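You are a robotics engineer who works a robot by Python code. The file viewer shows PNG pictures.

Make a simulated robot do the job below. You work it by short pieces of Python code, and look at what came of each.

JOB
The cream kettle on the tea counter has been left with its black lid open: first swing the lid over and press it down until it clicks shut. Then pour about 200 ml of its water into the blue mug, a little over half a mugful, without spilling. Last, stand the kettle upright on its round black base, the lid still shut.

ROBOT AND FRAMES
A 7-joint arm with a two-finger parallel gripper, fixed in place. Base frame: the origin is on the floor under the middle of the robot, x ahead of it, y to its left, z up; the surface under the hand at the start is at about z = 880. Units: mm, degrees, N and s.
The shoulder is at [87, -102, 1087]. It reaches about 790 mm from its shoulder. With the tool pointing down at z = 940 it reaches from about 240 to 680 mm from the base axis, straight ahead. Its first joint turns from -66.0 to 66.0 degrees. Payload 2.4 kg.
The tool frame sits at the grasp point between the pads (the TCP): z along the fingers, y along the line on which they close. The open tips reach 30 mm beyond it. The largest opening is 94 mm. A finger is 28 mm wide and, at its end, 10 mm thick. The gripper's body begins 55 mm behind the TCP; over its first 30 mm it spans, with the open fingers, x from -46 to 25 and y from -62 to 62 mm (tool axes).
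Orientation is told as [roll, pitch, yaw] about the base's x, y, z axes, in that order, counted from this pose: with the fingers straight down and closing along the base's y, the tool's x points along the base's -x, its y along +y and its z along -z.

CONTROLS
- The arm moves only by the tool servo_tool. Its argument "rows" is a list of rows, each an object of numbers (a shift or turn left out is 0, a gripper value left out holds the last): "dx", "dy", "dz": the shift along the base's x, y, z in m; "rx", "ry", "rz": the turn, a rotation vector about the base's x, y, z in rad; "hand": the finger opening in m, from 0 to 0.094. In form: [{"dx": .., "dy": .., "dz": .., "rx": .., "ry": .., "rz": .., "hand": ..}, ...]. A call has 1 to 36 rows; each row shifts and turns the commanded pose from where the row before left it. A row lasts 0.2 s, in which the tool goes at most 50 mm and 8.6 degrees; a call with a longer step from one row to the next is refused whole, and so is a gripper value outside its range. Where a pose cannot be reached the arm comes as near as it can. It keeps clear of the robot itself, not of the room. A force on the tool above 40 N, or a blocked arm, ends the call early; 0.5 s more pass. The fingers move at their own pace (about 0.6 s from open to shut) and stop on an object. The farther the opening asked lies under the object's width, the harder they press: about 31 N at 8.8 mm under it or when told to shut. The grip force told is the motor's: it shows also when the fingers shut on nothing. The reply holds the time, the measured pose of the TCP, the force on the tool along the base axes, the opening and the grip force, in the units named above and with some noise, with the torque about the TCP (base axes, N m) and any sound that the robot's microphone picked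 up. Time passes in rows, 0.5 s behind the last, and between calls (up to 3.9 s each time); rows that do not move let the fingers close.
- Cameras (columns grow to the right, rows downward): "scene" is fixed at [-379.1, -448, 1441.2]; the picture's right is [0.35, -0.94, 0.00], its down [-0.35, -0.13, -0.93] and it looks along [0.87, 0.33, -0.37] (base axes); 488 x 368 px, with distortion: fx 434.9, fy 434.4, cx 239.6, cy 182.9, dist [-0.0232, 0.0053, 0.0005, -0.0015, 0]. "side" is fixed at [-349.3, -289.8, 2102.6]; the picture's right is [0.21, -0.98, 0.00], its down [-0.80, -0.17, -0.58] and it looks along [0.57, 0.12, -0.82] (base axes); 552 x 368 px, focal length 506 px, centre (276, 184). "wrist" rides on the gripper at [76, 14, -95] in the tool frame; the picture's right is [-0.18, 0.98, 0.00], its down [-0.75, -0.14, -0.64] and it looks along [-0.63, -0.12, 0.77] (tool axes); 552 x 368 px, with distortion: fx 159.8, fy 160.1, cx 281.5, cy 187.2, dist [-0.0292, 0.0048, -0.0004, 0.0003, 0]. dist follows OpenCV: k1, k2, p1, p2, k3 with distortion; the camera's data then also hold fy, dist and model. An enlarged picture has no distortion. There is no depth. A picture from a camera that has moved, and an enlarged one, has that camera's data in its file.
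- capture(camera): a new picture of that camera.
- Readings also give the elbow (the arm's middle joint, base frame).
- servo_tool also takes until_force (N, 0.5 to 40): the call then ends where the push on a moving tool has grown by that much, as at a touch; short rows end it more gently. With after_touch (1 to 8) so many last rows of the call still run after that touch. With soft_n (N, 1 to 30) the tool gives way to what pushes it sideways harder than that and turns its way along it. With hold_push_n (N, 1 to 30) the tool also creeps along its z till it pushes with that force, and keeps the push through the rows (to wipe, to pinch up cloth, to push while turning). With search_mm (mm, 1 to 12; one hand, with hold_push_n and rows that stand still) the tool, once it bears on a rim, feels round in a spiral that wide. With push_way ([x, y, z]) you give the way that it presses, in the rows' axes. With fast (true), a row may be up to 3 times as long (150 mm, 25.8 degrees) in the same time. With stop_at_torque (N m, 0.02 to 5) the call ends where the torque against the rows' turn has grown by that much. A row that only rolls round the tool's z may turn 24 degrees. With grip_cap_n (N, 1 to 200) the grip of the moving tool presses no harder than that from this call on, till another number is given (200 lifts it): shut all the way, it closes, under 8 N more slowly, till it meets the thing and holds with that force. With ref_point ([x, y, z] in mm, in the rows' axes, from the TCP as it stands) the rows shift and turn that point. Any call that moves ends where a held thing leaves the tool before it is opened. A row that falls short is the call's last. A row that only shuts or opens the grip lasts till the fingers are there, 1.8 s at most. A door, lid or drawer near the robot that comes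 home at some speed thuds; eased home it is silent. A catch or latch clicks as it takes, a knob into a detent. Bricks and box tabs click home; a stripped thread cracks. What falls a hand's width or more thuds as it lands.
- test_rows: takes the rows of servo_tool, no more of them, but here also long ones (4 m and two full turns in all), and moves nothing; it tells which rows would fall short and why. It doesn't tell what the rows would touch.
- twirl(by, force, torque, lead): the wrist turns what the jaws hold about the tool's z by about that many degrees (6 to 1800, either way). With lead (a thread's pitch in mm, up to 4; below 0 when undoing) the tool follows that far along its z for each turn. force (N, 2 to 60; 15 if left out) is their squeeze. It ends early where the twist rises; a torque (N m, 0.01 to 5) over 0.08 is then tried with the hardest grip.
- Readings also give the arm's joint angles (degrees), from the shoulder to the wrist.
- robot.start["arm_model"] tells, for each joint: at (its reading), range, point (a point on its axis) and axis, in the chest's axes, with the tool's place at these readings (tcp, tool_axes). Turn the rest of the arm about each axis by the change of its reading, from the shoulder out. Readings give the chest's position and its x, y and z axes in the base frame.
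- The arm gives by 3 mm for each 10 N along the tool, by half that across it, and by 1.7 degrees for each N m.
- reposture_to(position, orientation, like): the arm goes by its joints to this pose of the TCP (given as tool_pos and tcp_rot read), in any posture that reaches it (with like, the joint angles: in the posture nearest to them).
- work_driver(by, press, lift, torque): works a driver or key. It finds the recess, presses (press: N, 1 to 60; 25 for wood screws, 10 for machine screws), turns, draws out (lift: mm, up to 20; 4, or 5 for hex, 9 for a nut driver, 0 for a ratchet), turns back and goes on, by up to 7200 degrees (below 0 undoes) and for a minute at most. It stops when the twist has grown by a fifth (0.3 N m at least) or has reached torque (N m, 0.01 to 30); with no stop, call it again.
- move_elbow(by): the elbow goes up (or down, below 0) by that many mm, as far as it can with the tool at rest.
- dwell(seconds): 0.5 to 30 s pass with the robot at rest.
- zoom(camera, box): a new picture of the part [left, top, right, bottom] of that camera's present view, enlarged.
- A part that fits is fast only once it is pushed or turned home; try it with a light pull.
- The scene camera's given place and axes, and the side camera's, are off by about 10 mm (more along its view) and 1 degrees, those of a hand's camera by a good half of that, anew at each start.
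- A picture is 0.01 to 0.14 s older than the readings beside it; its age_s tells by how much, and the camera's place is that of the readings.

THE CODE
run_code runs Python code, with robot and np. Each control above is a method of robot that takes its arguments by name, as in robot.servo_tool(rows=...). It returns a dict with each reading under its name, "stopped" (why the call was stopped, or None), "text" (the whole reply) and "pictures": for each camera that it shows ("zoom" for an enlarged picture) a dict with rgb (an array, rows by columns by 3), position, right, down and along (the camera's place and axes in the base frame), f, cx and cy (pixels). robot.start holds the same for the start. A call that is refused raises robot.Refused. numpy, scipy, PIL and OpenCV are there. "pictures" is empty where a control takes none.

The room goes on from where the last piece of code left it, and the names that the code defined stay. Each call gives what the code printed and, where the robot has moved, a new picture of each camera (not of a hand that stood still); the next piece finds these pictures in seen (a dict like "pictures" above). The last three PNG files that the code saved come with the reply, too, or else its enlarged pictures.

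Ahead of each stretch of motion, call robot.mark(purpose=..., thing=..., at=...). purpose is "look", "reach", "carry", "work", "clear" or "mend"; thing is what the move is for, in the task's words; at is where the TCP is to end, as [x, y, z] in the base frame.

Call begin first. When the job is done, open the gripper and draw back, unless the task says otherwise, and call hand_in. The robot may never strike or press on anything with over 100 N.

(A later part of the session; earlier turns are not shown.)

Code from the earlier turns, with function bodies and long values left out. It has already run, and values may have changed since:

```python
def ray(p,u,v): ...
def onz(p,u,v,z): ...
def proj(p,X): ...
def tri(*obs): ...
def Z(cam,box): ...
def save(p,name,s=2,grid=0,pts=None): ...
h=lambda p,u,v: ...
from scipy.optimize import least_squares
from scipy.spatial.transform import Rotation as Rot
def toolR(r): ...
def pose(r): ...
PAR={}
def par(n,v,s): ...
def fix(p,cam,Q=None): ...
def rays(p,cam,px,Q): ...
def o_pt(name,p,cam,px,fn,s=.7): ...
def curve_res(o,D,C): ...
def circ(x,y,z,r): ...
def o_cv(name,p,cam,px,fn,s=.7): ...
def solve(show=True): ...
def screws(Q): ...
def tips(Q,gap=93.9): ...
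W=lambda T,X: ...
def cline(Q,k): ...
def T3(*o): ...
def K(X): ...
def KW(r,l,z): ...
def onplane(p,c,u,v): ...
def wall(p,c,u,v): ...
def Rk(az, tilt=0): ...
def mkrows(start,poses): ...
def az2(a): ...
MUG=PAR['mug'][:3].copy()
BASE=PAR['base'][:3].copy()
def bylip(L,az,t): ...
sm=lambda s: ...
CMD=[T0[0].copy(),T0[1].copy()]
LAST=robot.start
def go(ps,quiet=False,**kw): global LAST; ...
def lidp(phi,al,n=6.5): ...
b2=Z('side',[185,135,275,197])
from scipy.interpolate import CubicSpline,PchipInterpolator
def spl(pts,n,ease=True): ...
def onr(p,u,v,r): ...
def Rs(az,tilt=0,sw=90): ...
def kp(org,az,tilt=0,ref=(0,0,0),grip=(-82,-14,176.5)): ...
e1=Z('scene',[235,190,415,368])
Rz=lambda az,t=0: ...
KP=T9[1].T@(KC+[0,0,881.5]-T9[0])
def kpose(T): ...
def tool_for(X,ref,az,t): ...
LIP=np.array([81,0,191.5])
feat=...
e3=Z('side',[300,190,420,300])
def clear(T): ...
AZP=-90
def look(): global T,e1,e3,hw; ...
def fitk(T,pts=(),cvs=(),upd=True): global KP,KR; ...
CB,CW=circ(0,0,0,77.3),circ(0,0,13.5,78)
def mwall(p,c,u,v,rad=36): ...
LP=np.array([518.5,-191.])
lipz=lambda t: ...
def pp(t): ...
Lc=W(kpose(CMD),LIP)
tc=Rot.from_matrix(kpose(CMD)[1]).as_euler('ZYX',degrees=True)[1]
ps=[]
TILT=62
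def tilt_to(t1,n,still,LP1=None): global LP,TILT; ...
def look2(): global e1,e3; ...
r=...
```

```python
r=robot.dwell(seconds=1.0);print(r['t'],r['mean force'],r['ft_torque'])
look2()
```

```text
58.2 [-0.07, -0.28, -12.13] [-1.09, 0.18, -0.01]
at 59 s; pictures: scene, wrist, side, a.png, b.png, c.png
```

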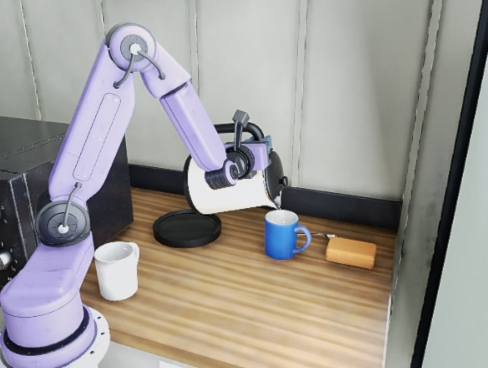

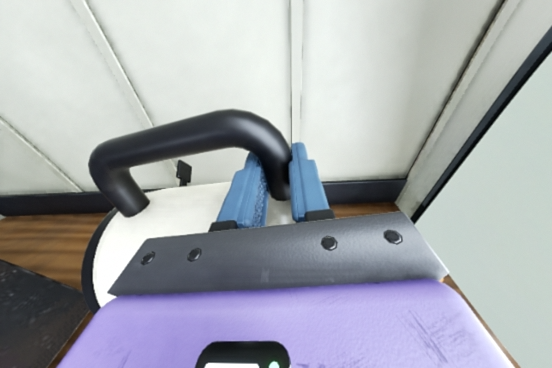

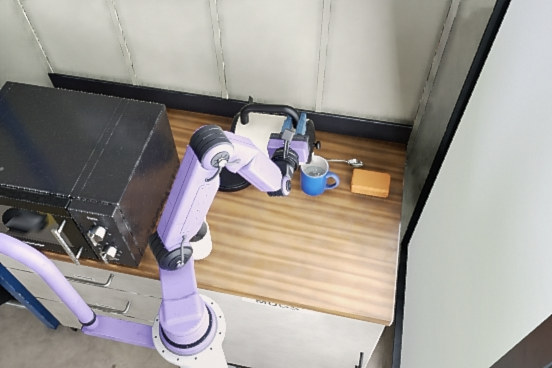

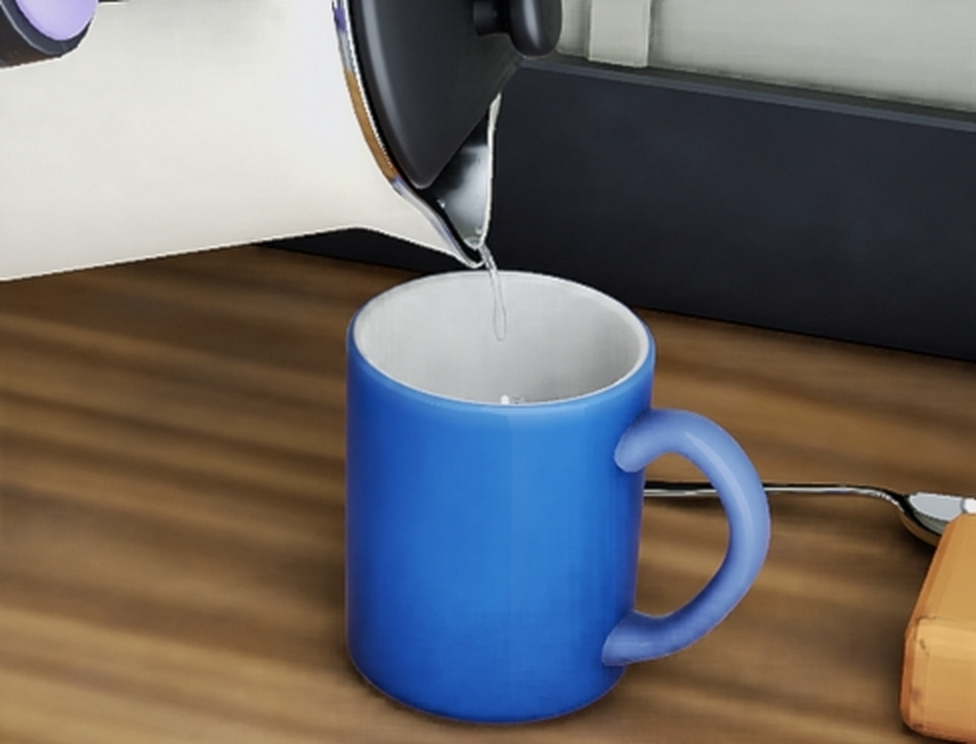

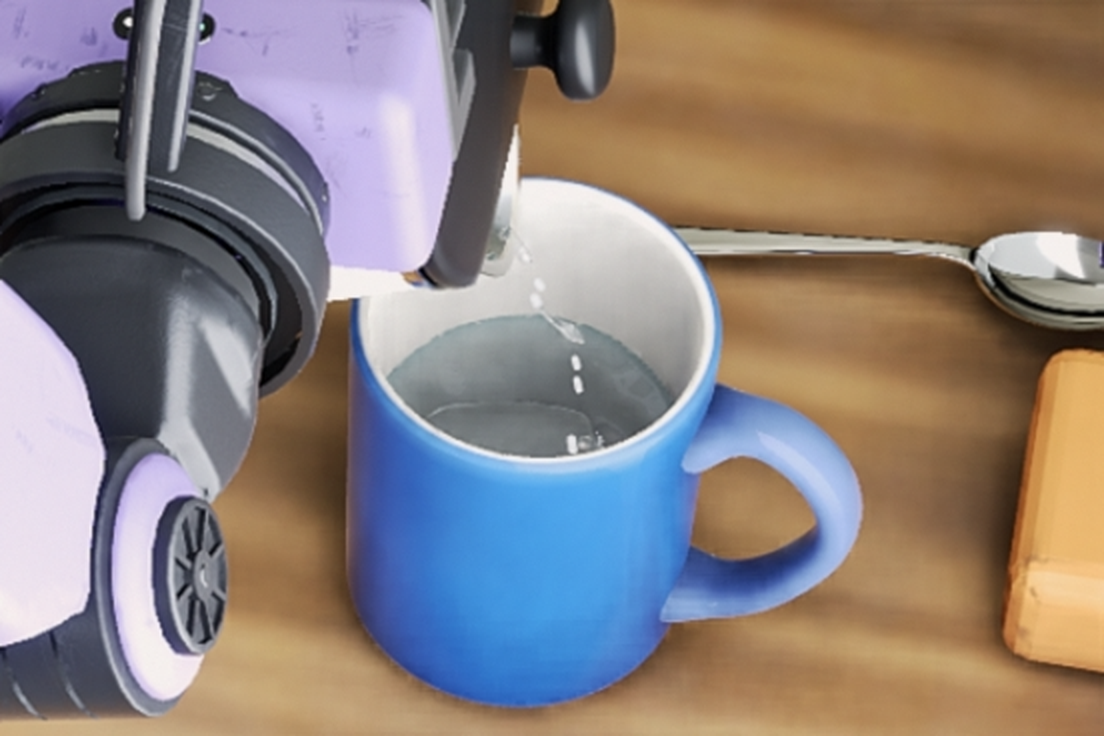

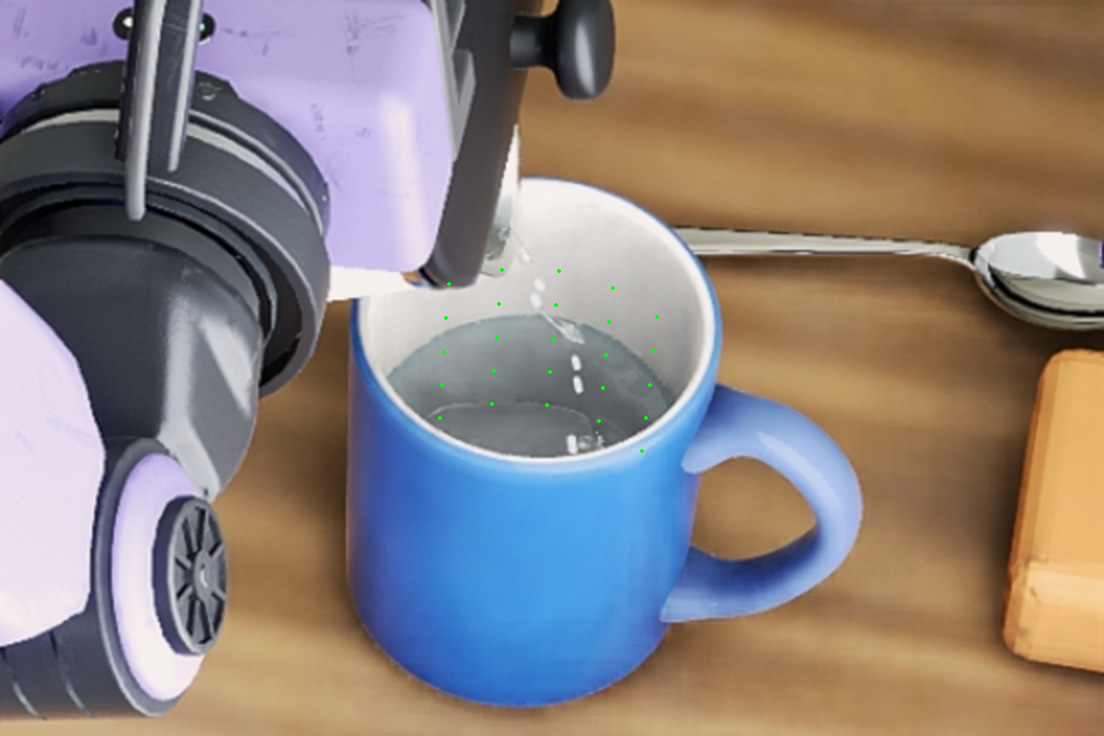

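```python
r=tilt_to(78.8,2,10)
look2()
```

```text
66.4 78.8 [-0.13, -0.24, -12.03] [-1.11, 0.19, 0.0] 23.8 [88.5, 83.1, -92.4] None
at 68 s; pictures: scene, wrist, side, a.png, b.png, c.png
```

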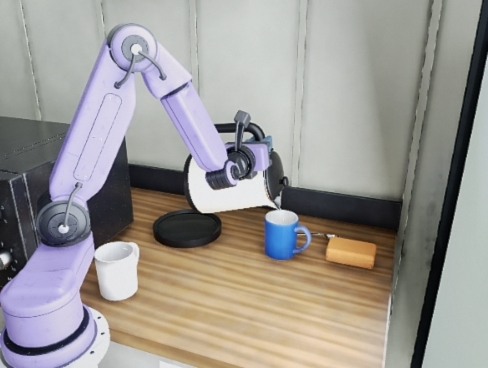

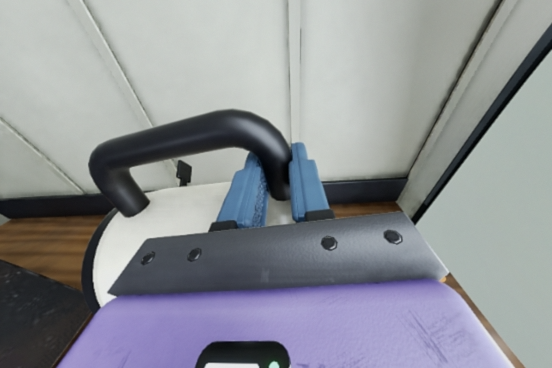

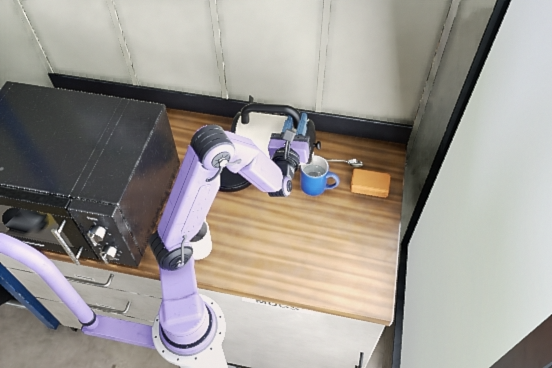

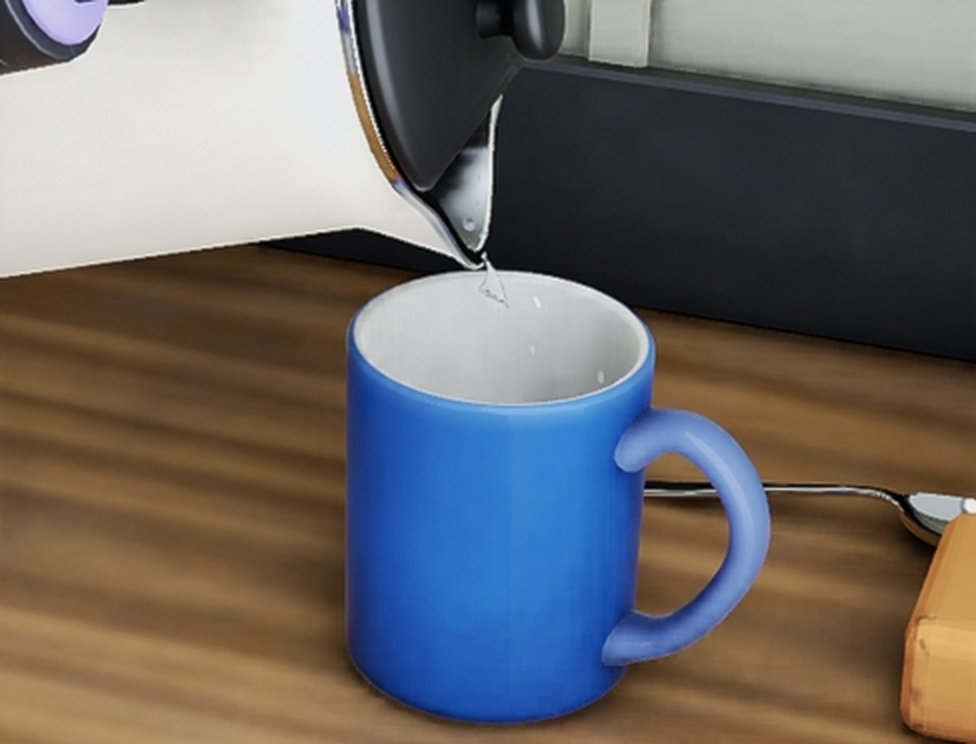

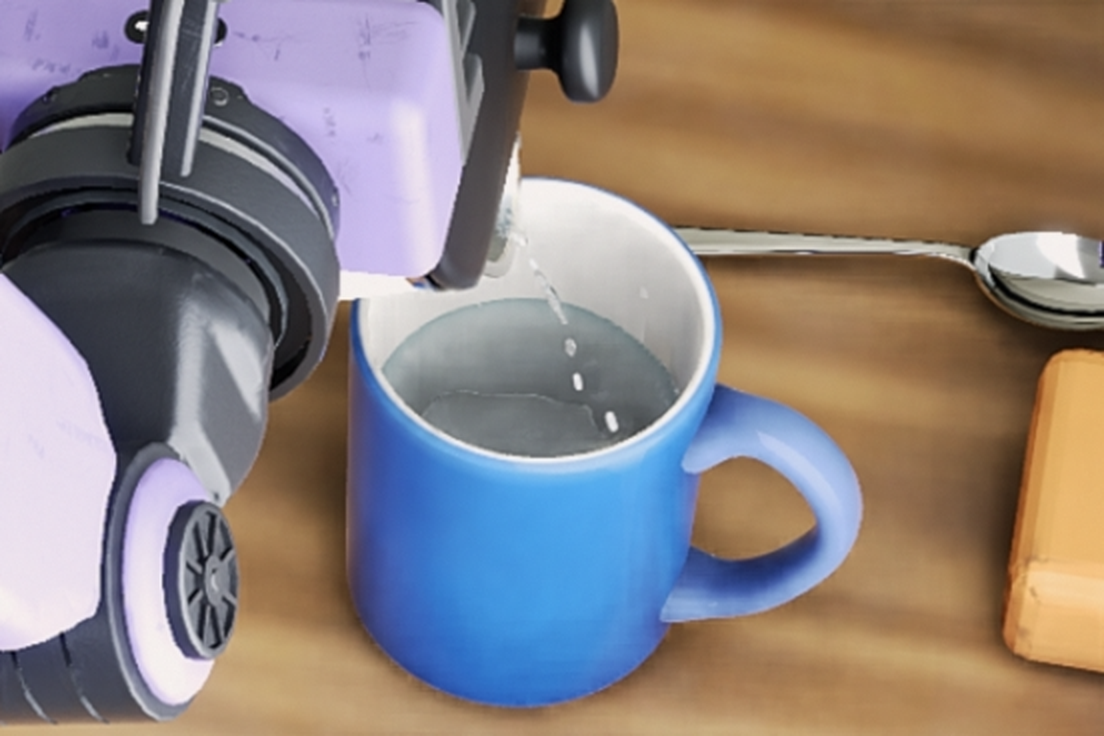

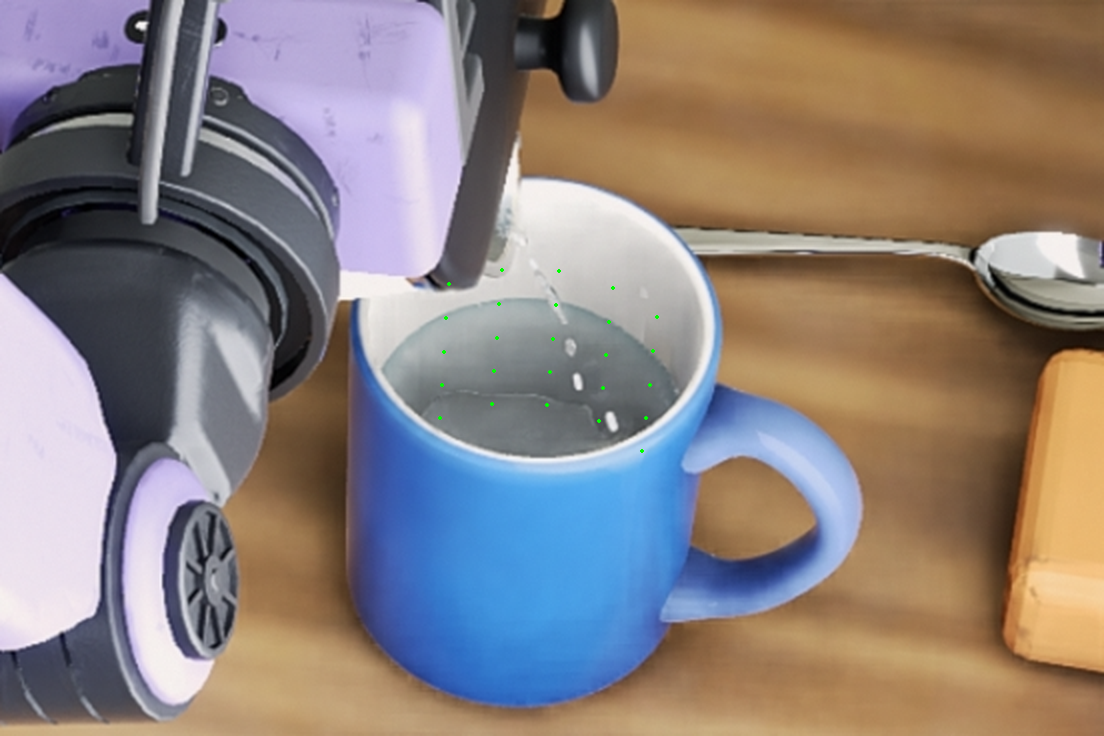

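```python
AZB=-57;OB=np.array([532.,52,930]);LE=OB+Rz(AZB,-3)@LIP
way=np.array([[*LP,lipz(78.8),AZP,78.8],[*LP,1003,AZP,68],[LP[0],-194,1040,AZP,53],[523,-175,1095,-88,34],[545,-105,1135,-76,14],[570,-35,1138,-61,1],[*LE,AZB,-3]])
tt=np.array([0,5,10,15,21,27,32.]);cs=CubicSpline(tt,way,bc_type='clamped');pa=cs(np.arange(1,33))
ps=[tool_for(w[:3],LIP,w[3],w[4]) for w in pa]
cl=np.min([clear(p) for p in ps],0);tx=robot.test_rows(rows=mkrows(CMD,ps+[(ps[-1][0]-[0,0,42],ps[-1][1]),(ps[-1][0]-[0,0,42]-50*ps[-1][1][:,2],ps[-1][1])]))['text'];print(cl,tx)
if 'every row' in tx and cl.min()>=12:
    robot.mark(purpose='carry',thing='cream kettle to its round black base',at=ps[-1][0].round().tolist())
    r13=go(ps+[ps[-1]]*4)
else: tilt_to(68,5,0)
T=pose(LAST);e1=Z('scene',[125,135,265,260]);e3=Z('side',[165,85,295,200]);hw=Z('wrist',[10,85,340,368])
for p_,c_,n_ in((e1,'scene','a'),(e3,'side','b'),(hw,'wrist','c')): save(fix(p_,c_),n_+'.png',2,0,np.vstack([W(kpose(T),feat),circ(*PAR['base'])[::5]]))
```

```text
[17. 24. 44. 32.] every row is in reach
t: 79.7
tool_pos: [472.5, 120.6, 1100.0]
tcp_rot: [90.6, 1.5, -57.3]
wrist_force: [0.5, 0.0, -11.8]
mean force: [0.08, -0.06, -11.83]
ft_torque: [0.55, 0.54, 0.0]
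finger_gap: 23.7
finger_force: 30.8
joint angles: [-53.2, 75.9, 30.4, 139.2, 124.3, 84.7, -79.9]
elbow: [236.8, 42.2, 1359.6]
joints allow a turn about the tool's z of: [250.0, -90.0]
chest position: [-0.5, -0.2, 1120.6]
chest axes: [[1.0, 0.0, -0.0002], [0.0, 1.0, 0.0], [0.0002, 0.0, 1.0]] 
cmd [ 472.6  121.4 1101.4]
at 80 s; pictures: scene, wrist, side, a.png, b.png, c.png
```

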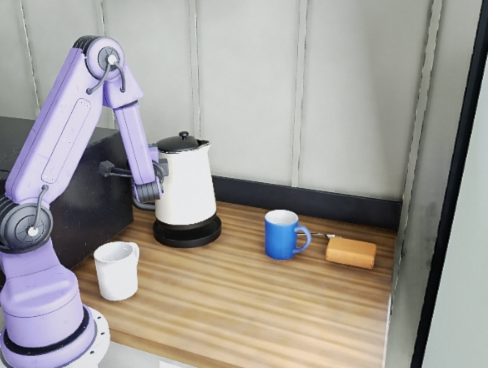

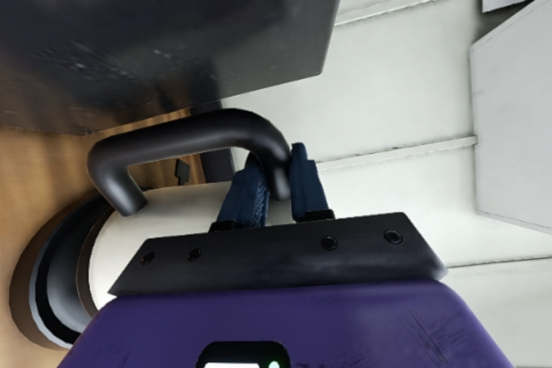

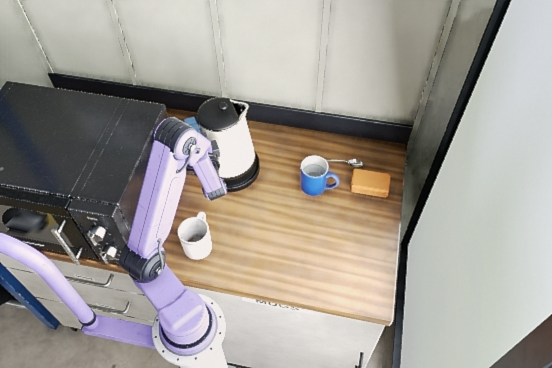

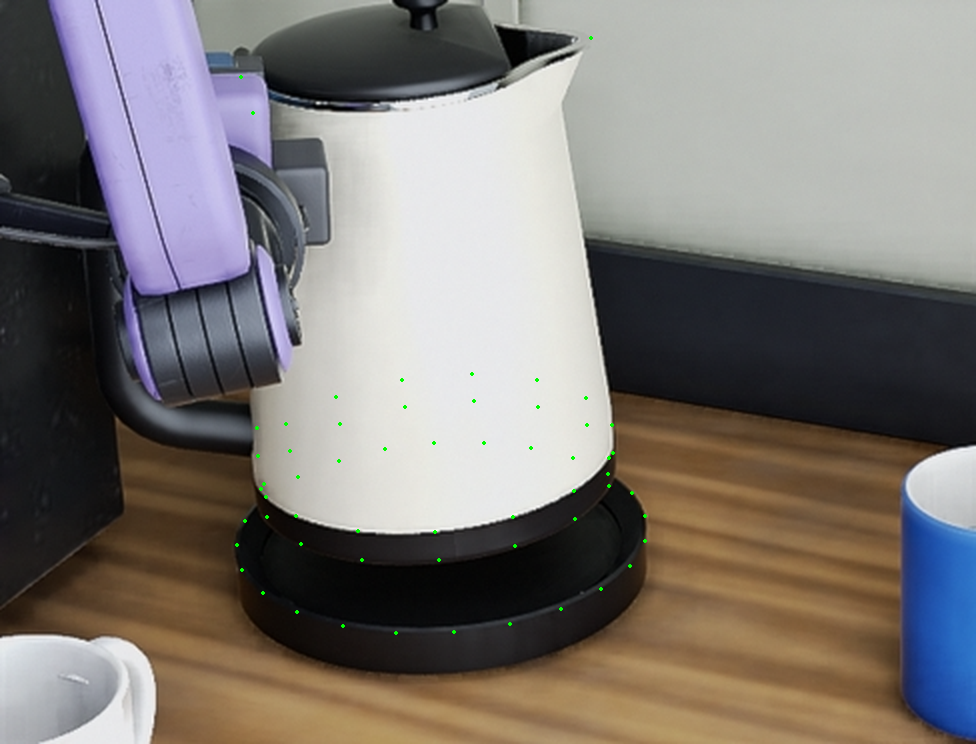

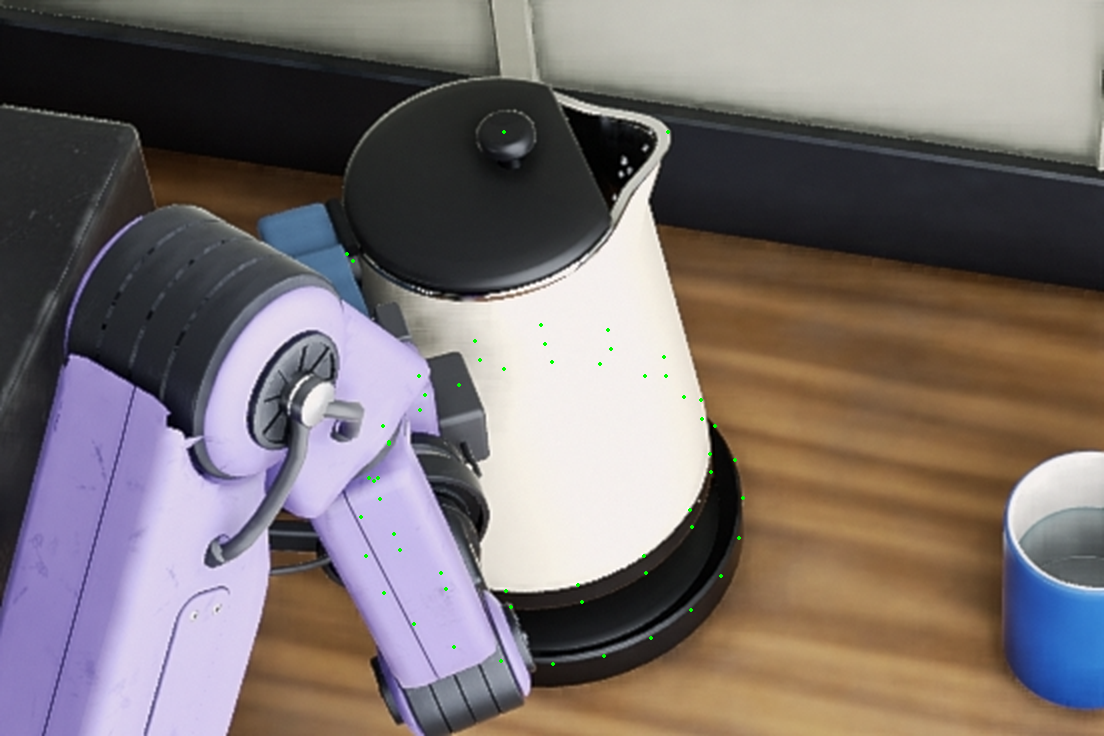

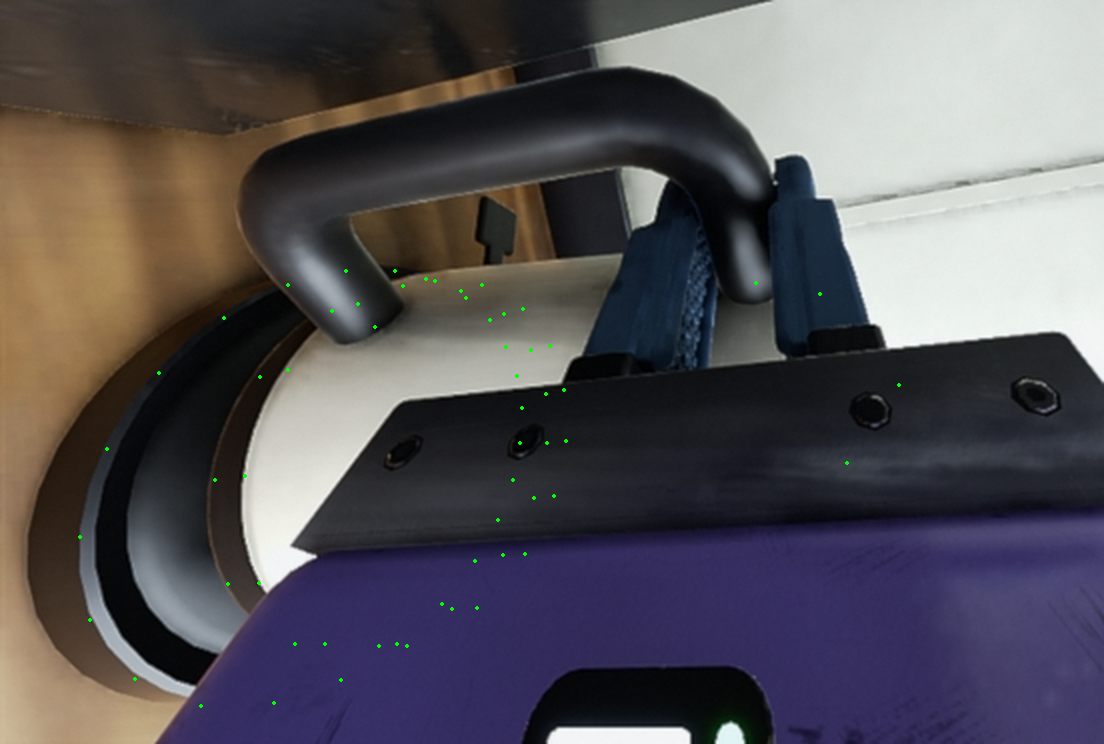

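```python
fitk(T,[(e1,'scene',(589,38),LIP),(e3,'side',(669,131),LIP),(e3,'side',(506,136),[13,0,221]),(hw,'wrist',(368,324),[-75,0,34.5])],
 [(e1,'scene',[(264,524),(300,549),(400,565),(515,549),(575,521),(609,488)],CB),(e1,'scene',[(262,488),(296,517),(358,532),(435,533),(513,519),(574,493),(611,452)],CW),
  (e3,'side',[(500,591),(578,586),(643,557),(689,511),(710,460)],CW),(hw,'wrist',[(290,328),(235,400),(208,510),(228,590)],CB),(hw,'wrist',[(300,346),(258,415),(242,500),(258,578)],CW)])
print('foot',kpose(T)[0])
px=[(226,317),(160,374),(108,449),(80,545),(89,620),(133,682),(175,696)]
o,D,_=rays(hw,'wrist',px,PAR);rr=least_squares(lambda x:np.r_[curve_res(o,D,circ(*x,90)),(x-BASE)/3],BASE);print('base by wrist',rr.x,rr.fun.round(1))
BC=(rr.x[:2]+BASE[:2])/2
k0,Rk0=kpose(CMD);pe=tool_for([*BC,907],(0,0,0),AZB,0);ps=[]
wv=Rot.from_matrix(Rz(AZB)@Rk0.T).as_rotvec()
for i in range(1,8):
    s=sm(i/7);R=Rot.from_rotvec(wv*s).as_matrix()@CMD[1];ps.append((k0+(np.r_[BC,907]-k0)*s-R@KP,R))
robot.mark(purpose='carry',thing='cream kettle onto its round black base',at=(pe[0]-[0,0,16]).round().tolist())
r14=go(ps);print('foot',kpose(pose(r14))[0])
T=pose(LAST);e1=Z('scene',[140,190,235,262]);e3=Z('side',[185,135,275,200]);hw=Z('wrist',[10,150,200,368])
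for p_,c_,n_ in((e1,'scene','a'),(e3,'side','b'),(hw,'wrist','c')): save(fix(p_,c_),n_+'.png',2,0,np.vstack([W(kpose(T),feat),circ(*PAR['base'])[::5]]))
```

```text
shift [ 0.4 -0.9 -1.2] turn [0.2 0.4 0.7] res [-0.1 -0.9 -1.5 -0.5  0.6 -0.3  0.7  0.6  0.9  0.1 -0.9  0.2  1.5  1.1  0.3  0.6  0.2  0.7 -1.5 -0.5 -0.7 -0.6 -0.2  0.2  0.2 -0.1  0.   0.1  0.3  1.1  2.
  0.8 -0.1 -0.   0.2 -0.1 -0.7 -0.8]
lip [ 572.1   -7.9 1121.2] [-56.2  -2.4  -0.1] [140.  21.  42.  33.]
foot [531.3724037   52.45795286 926.47387974]
base by wrist [531.08398984  50.03577824 901.63418525] [-0.  -0.1 -0.1  0.   0.2  0.5 -0.6  0.1 -0.2  0. ]
t: 81.4
tool_pos: [477.3, 111.1, 1083.1]
tcp_rot: [90.6, 3.9, -58.2]
wrist_force: [-0.6, 0.1, -10.9]
ft_torque: [0.54, 0.56, -0.05]
finger_gap: 23.7
finger_force: 30.9
joint angles: [-52.2, 75.8, 34.5, 138.2, 124.5, 86.3, -80.1]
elbow: [252.2, 32.1, 1344.5]
joints allow a turn about the tool's z of: [250.0, -90.0]
chest position: [-0.5, -0.2, 1120.6]
chest axes: [[1.0, 0.0, -0.0002], [0.0, 1.0, 0.0], [0.0002, 0.0, 1.0]] 
cmd [ 476.9  113.  1084.1]
foot [531.22447068  48.28385336 905.99298122]
at 81 s; pictures: scene, wrist, side, a.png, b.png, c.png
```

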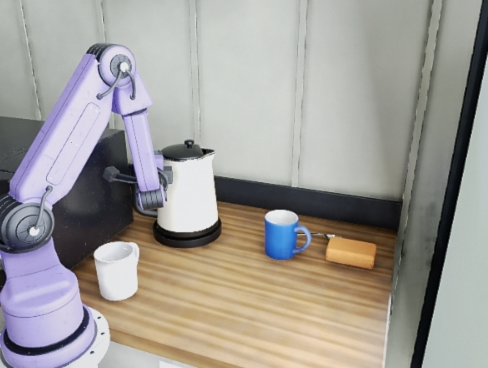

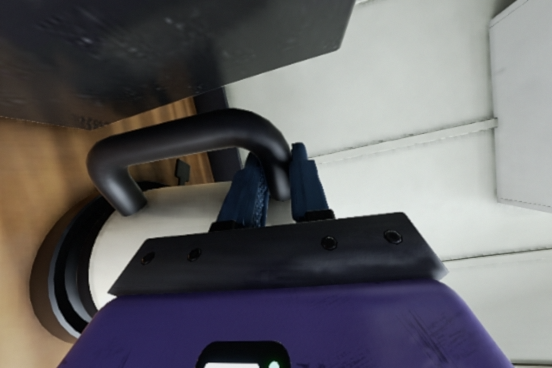

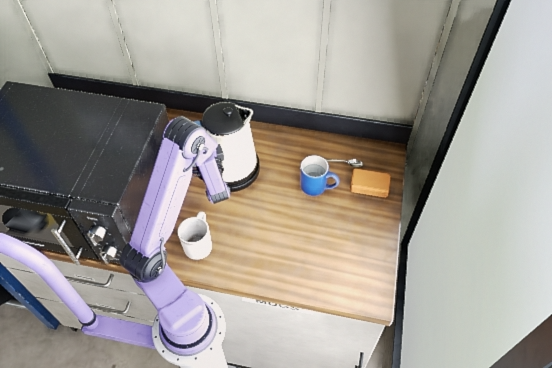

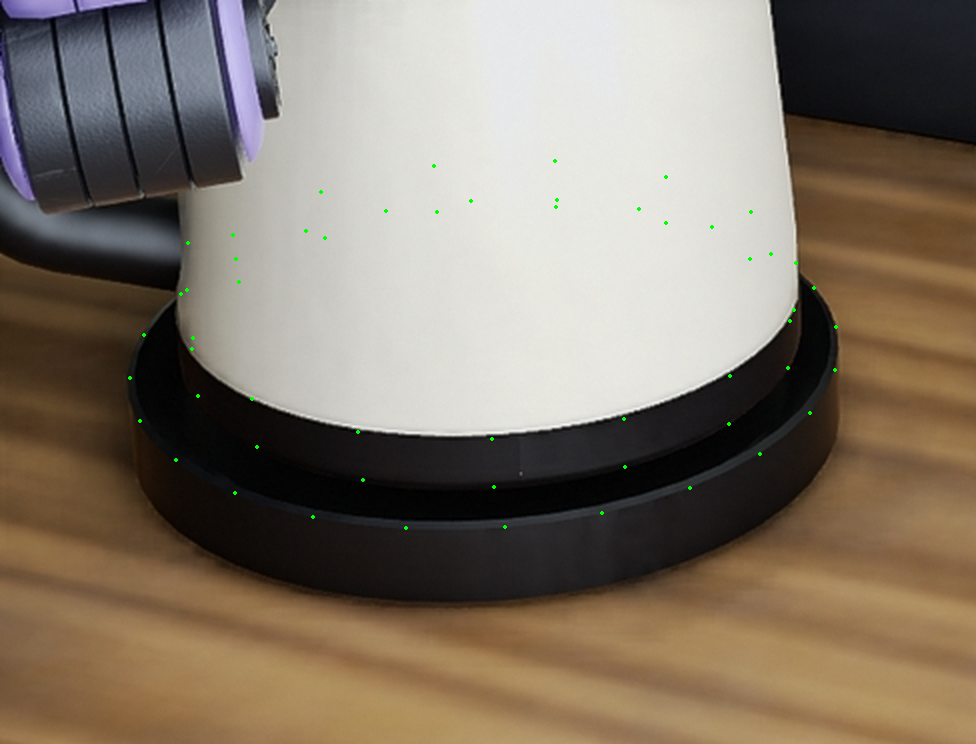

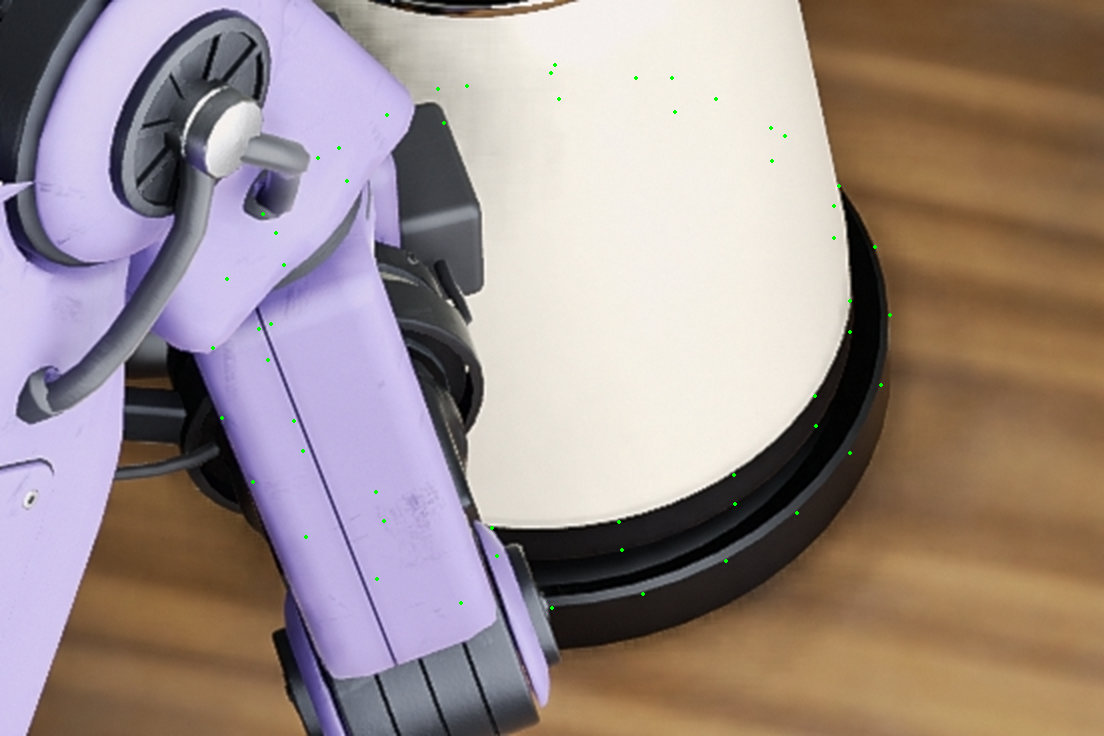

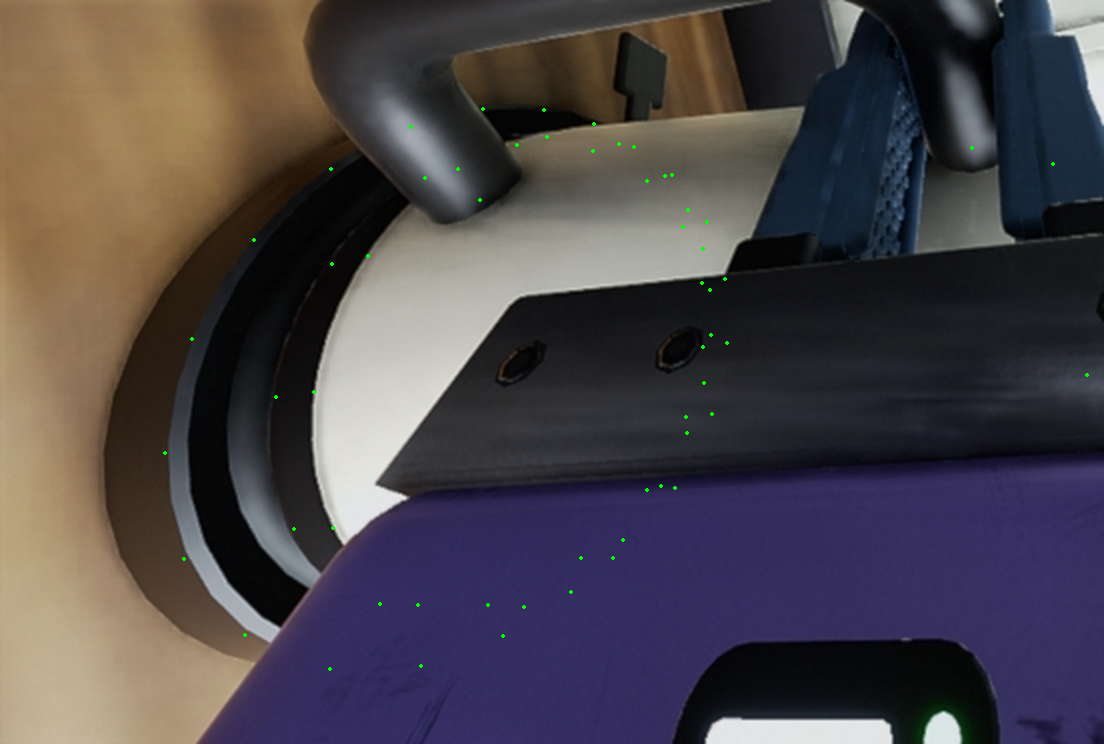

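```python
o,D,_=rays(b2,'side',[(241,380),(275,260),(400,157),(570,120),(720,153),(830,250),(861,340),(760,550)],PAR)
print('bevel inner',least_squares(lambda x:curve_res(o,D[:7],circ(*BASE[:2],*x)),[892,79]).x)
p=CMD[0].copy();R=CMD[1];dz=np.cumsum([2,3,3,2,2]+[1.5]*9)
ps=[(p+np.array([0,1.7,0])*min(1,(i+1)/2)-[0,0,z],R) for i,z in enumerate(dz)]
r15=go(ps,until_force=9);print('foot',kpose(pose(r15))[0])
T=pose(LAST);e1=Z('scene',[140,190,235,262]);e3=Z('side',[185,135,275,200]);hw=Z('wrist',[10,150,200,368])
for p_,c_,n_ in((e1,'scene','a'),(e3,'side','b'),(hw,'wrist','c')): save(fix(p_,c_),n_+'.png',2,0,W(kpose(T),feat))
```

```text
bevel inner [897.27968314  78.66288842]
t: 83.2
tool_pos: [478.2, 112.3, 1075.0]
tcp_rot: [90.7, 3.8, -58.1]
wrist_force: [0.1, -0.2, -9.1]
ft_torque: [0.57, 0.4, 0.03]
finger_gap: 23.7
finger_force: 30.2
joint angles: [-52.5, 75.7, 36.8, 137.8, 124.9, 87.6, -81.8]
elbow: [261.5, 29.9, 1336.4]
joints allow a turn about the tool's z of: [260.0, -90.0]
chest position: [-0.6, -0.2, 1120.6]
chest axes: [[1.0, 0.0, -0.0001], [0.0, 1.0, 0.0], [0.0001, 0.0, 1.0]]
stopped in row 7: the force on the tool changed by as much as was asked; the commanded pose now lies on the row's line, as far along as the tool got 
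cmd [ 478.2  112.3 1075. ]
foot [532.65164746  49.47230603 898.05845068]
at 83 s; pictures: scene, wrist, side, a.png, b.png, c.png
```

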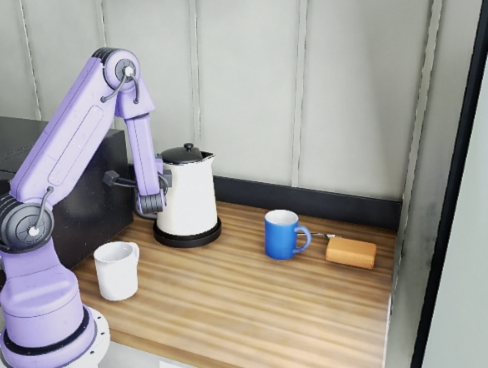

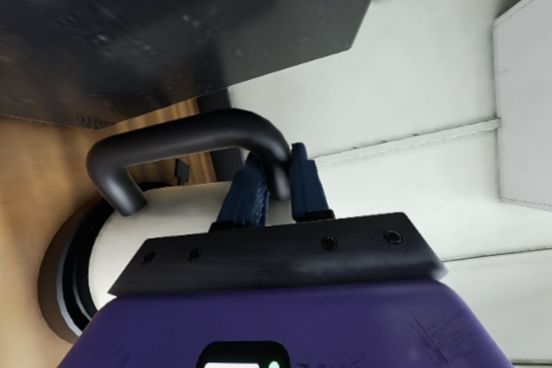

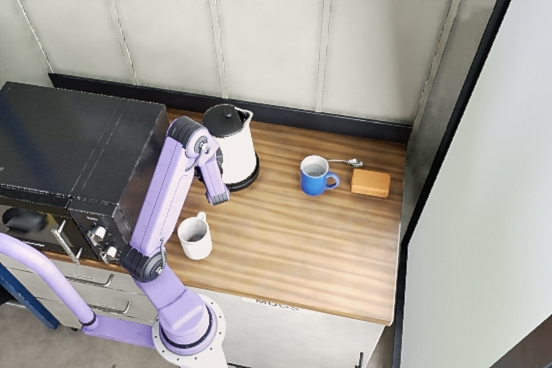

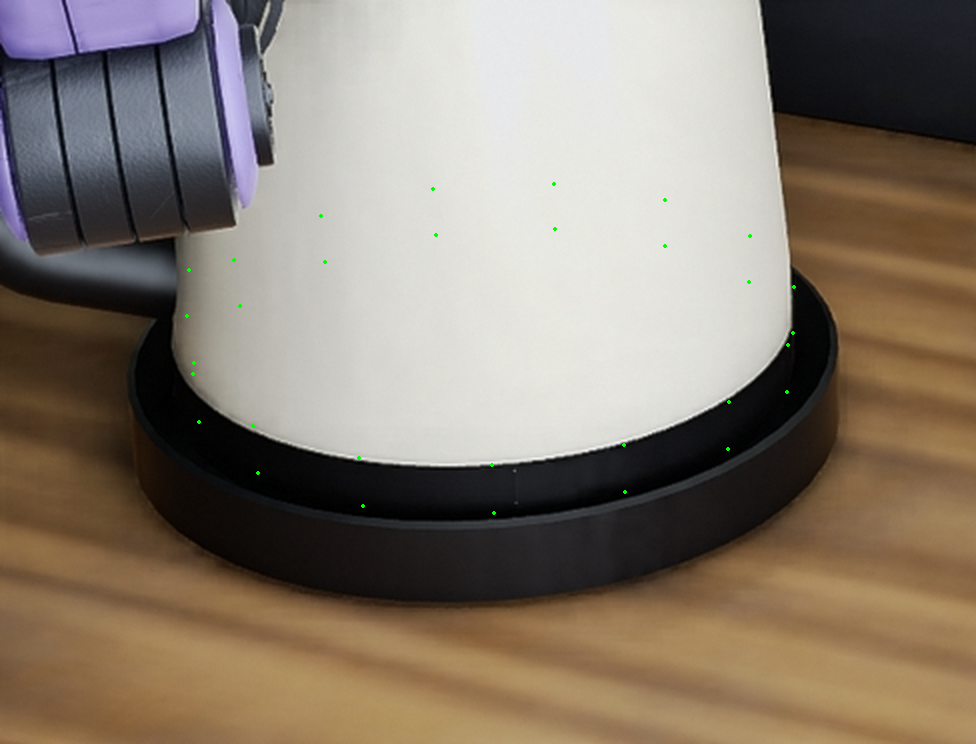

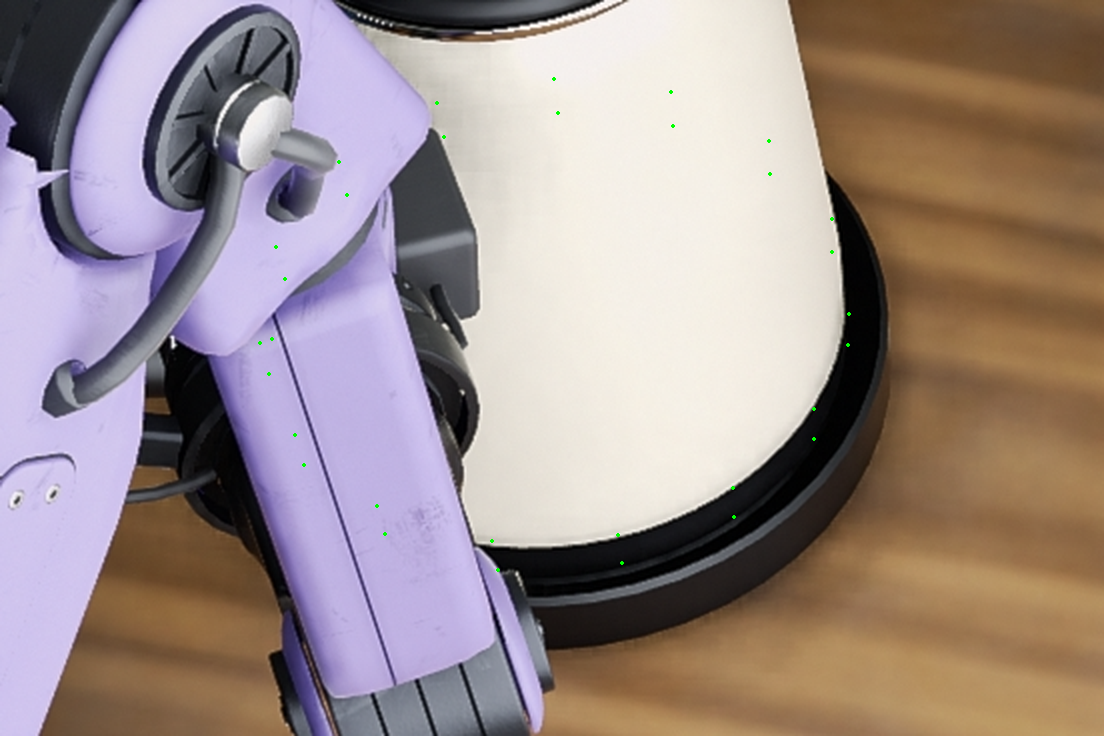

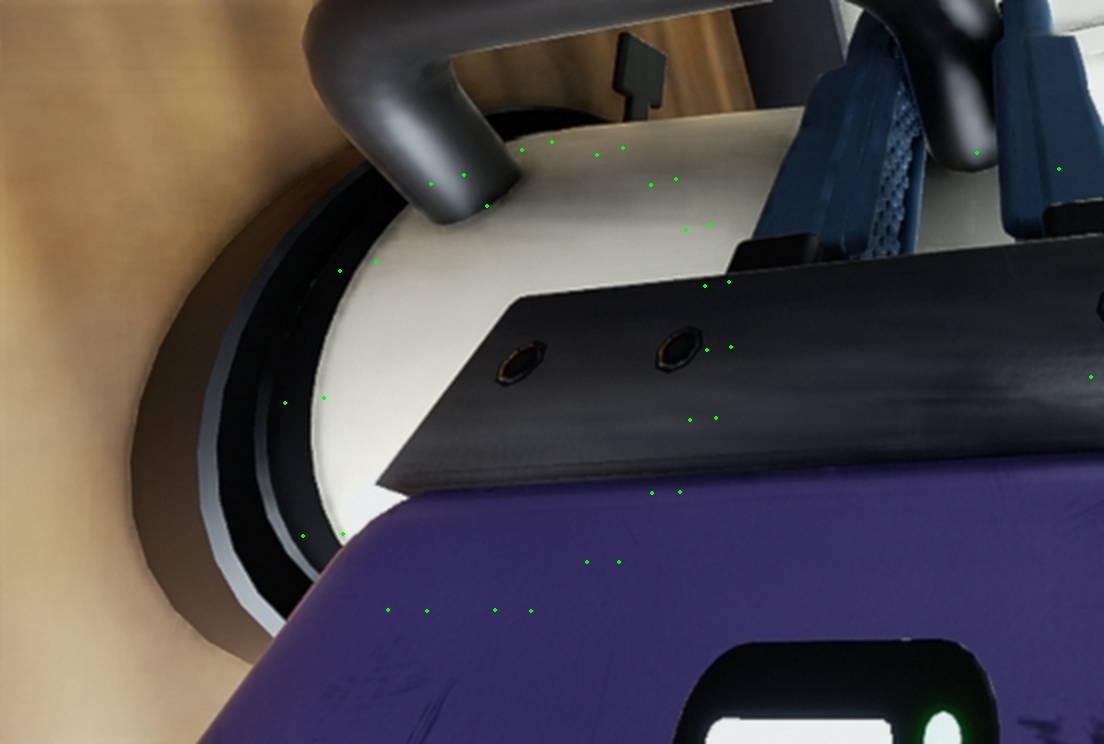

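```python
p=CMD[0].copy();R=CMD[1]
r16=go([(p-[0,0,z],R) for z in(1,2,3,3,3,3)])
if r16['mean force'][2]>-5:
    robot.mark(purpose='clear',thing='cream kettle',at=CMD[0].round().tolist())
    r17=go([(CMD[0],R,46)])
T=pose(LAST);e1=Z('scene',[125,130,265,260]);e3=Z('side',[165,85,295,200]);hw=Z('wrist',[10,85,340,368])
for p_,c_,n_ in((e1,'scene','a'),(e3,'side','b'),(hw,'wrist','c')): save(fix(p_,c_),n_+'.png',2,0,W((np.r_[BC,896],Rz(AZB)),feat))
```

```text
t: 84.5
tool_pos: [478.0, 112.3, 1074.9]
tcp_rot: [90.8, 3.7, -58.1]
wrist_force: [-0.8, 0.4, 2.5]
mean force: [-0.53, 0.36, 2.11]
ft_torque: [0.56, 0.47, -0.01]
finger_gap: 23.7
finger_force: 30.8
joint angles: [-52.5, 75.7, 36.9, 137.8, 124.9, 87.7, -81.9]
elbow: [261.5, 29.9, 1336.4]
joints allow a turn about the tool's z of: [260.0, -90.0]
chest position: [-0.7, -0.2, 1120.6]
chest axes: [[1.0, 0.0, 0.0], [0.0, 1.0, 0.0], [0.0, 0.0, 1.0]] 
cmd [ 478.2  112.3 1072. ]
t: 86.5
tool_pos: [477.5, 113.9, 1076.4]
tcp_rot: [90.8, 3.7, -58.1]
wrist_force: [0.3, 0.2, -0.1]
mean force: [0.03, -0.07, -3.2]
ft_torque: [0.02, 0.01, 0.04]
finger_gap: 45.4
finger_force: 0.0
joint angles: [-52.4, 75.6, 36.8, 137.8, 124.9, 87.6, -81.8]
elbow: [260.7, 26.6, 1338.2]
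joints allow a turn about the tool's z of: [260.0, -90.0]
chest position: [-0.7, -0.2, 1120.6]
chest axes: [[1.0, 0.0, 0.0], [0.0, 1.0, 0.0], [0.0, 0.0, 1.0]] 
cmd [ 478.2  112.3 1072. ]
at 86 s; pictures: scene, wrist, side, a.png, b.png, c.png
```

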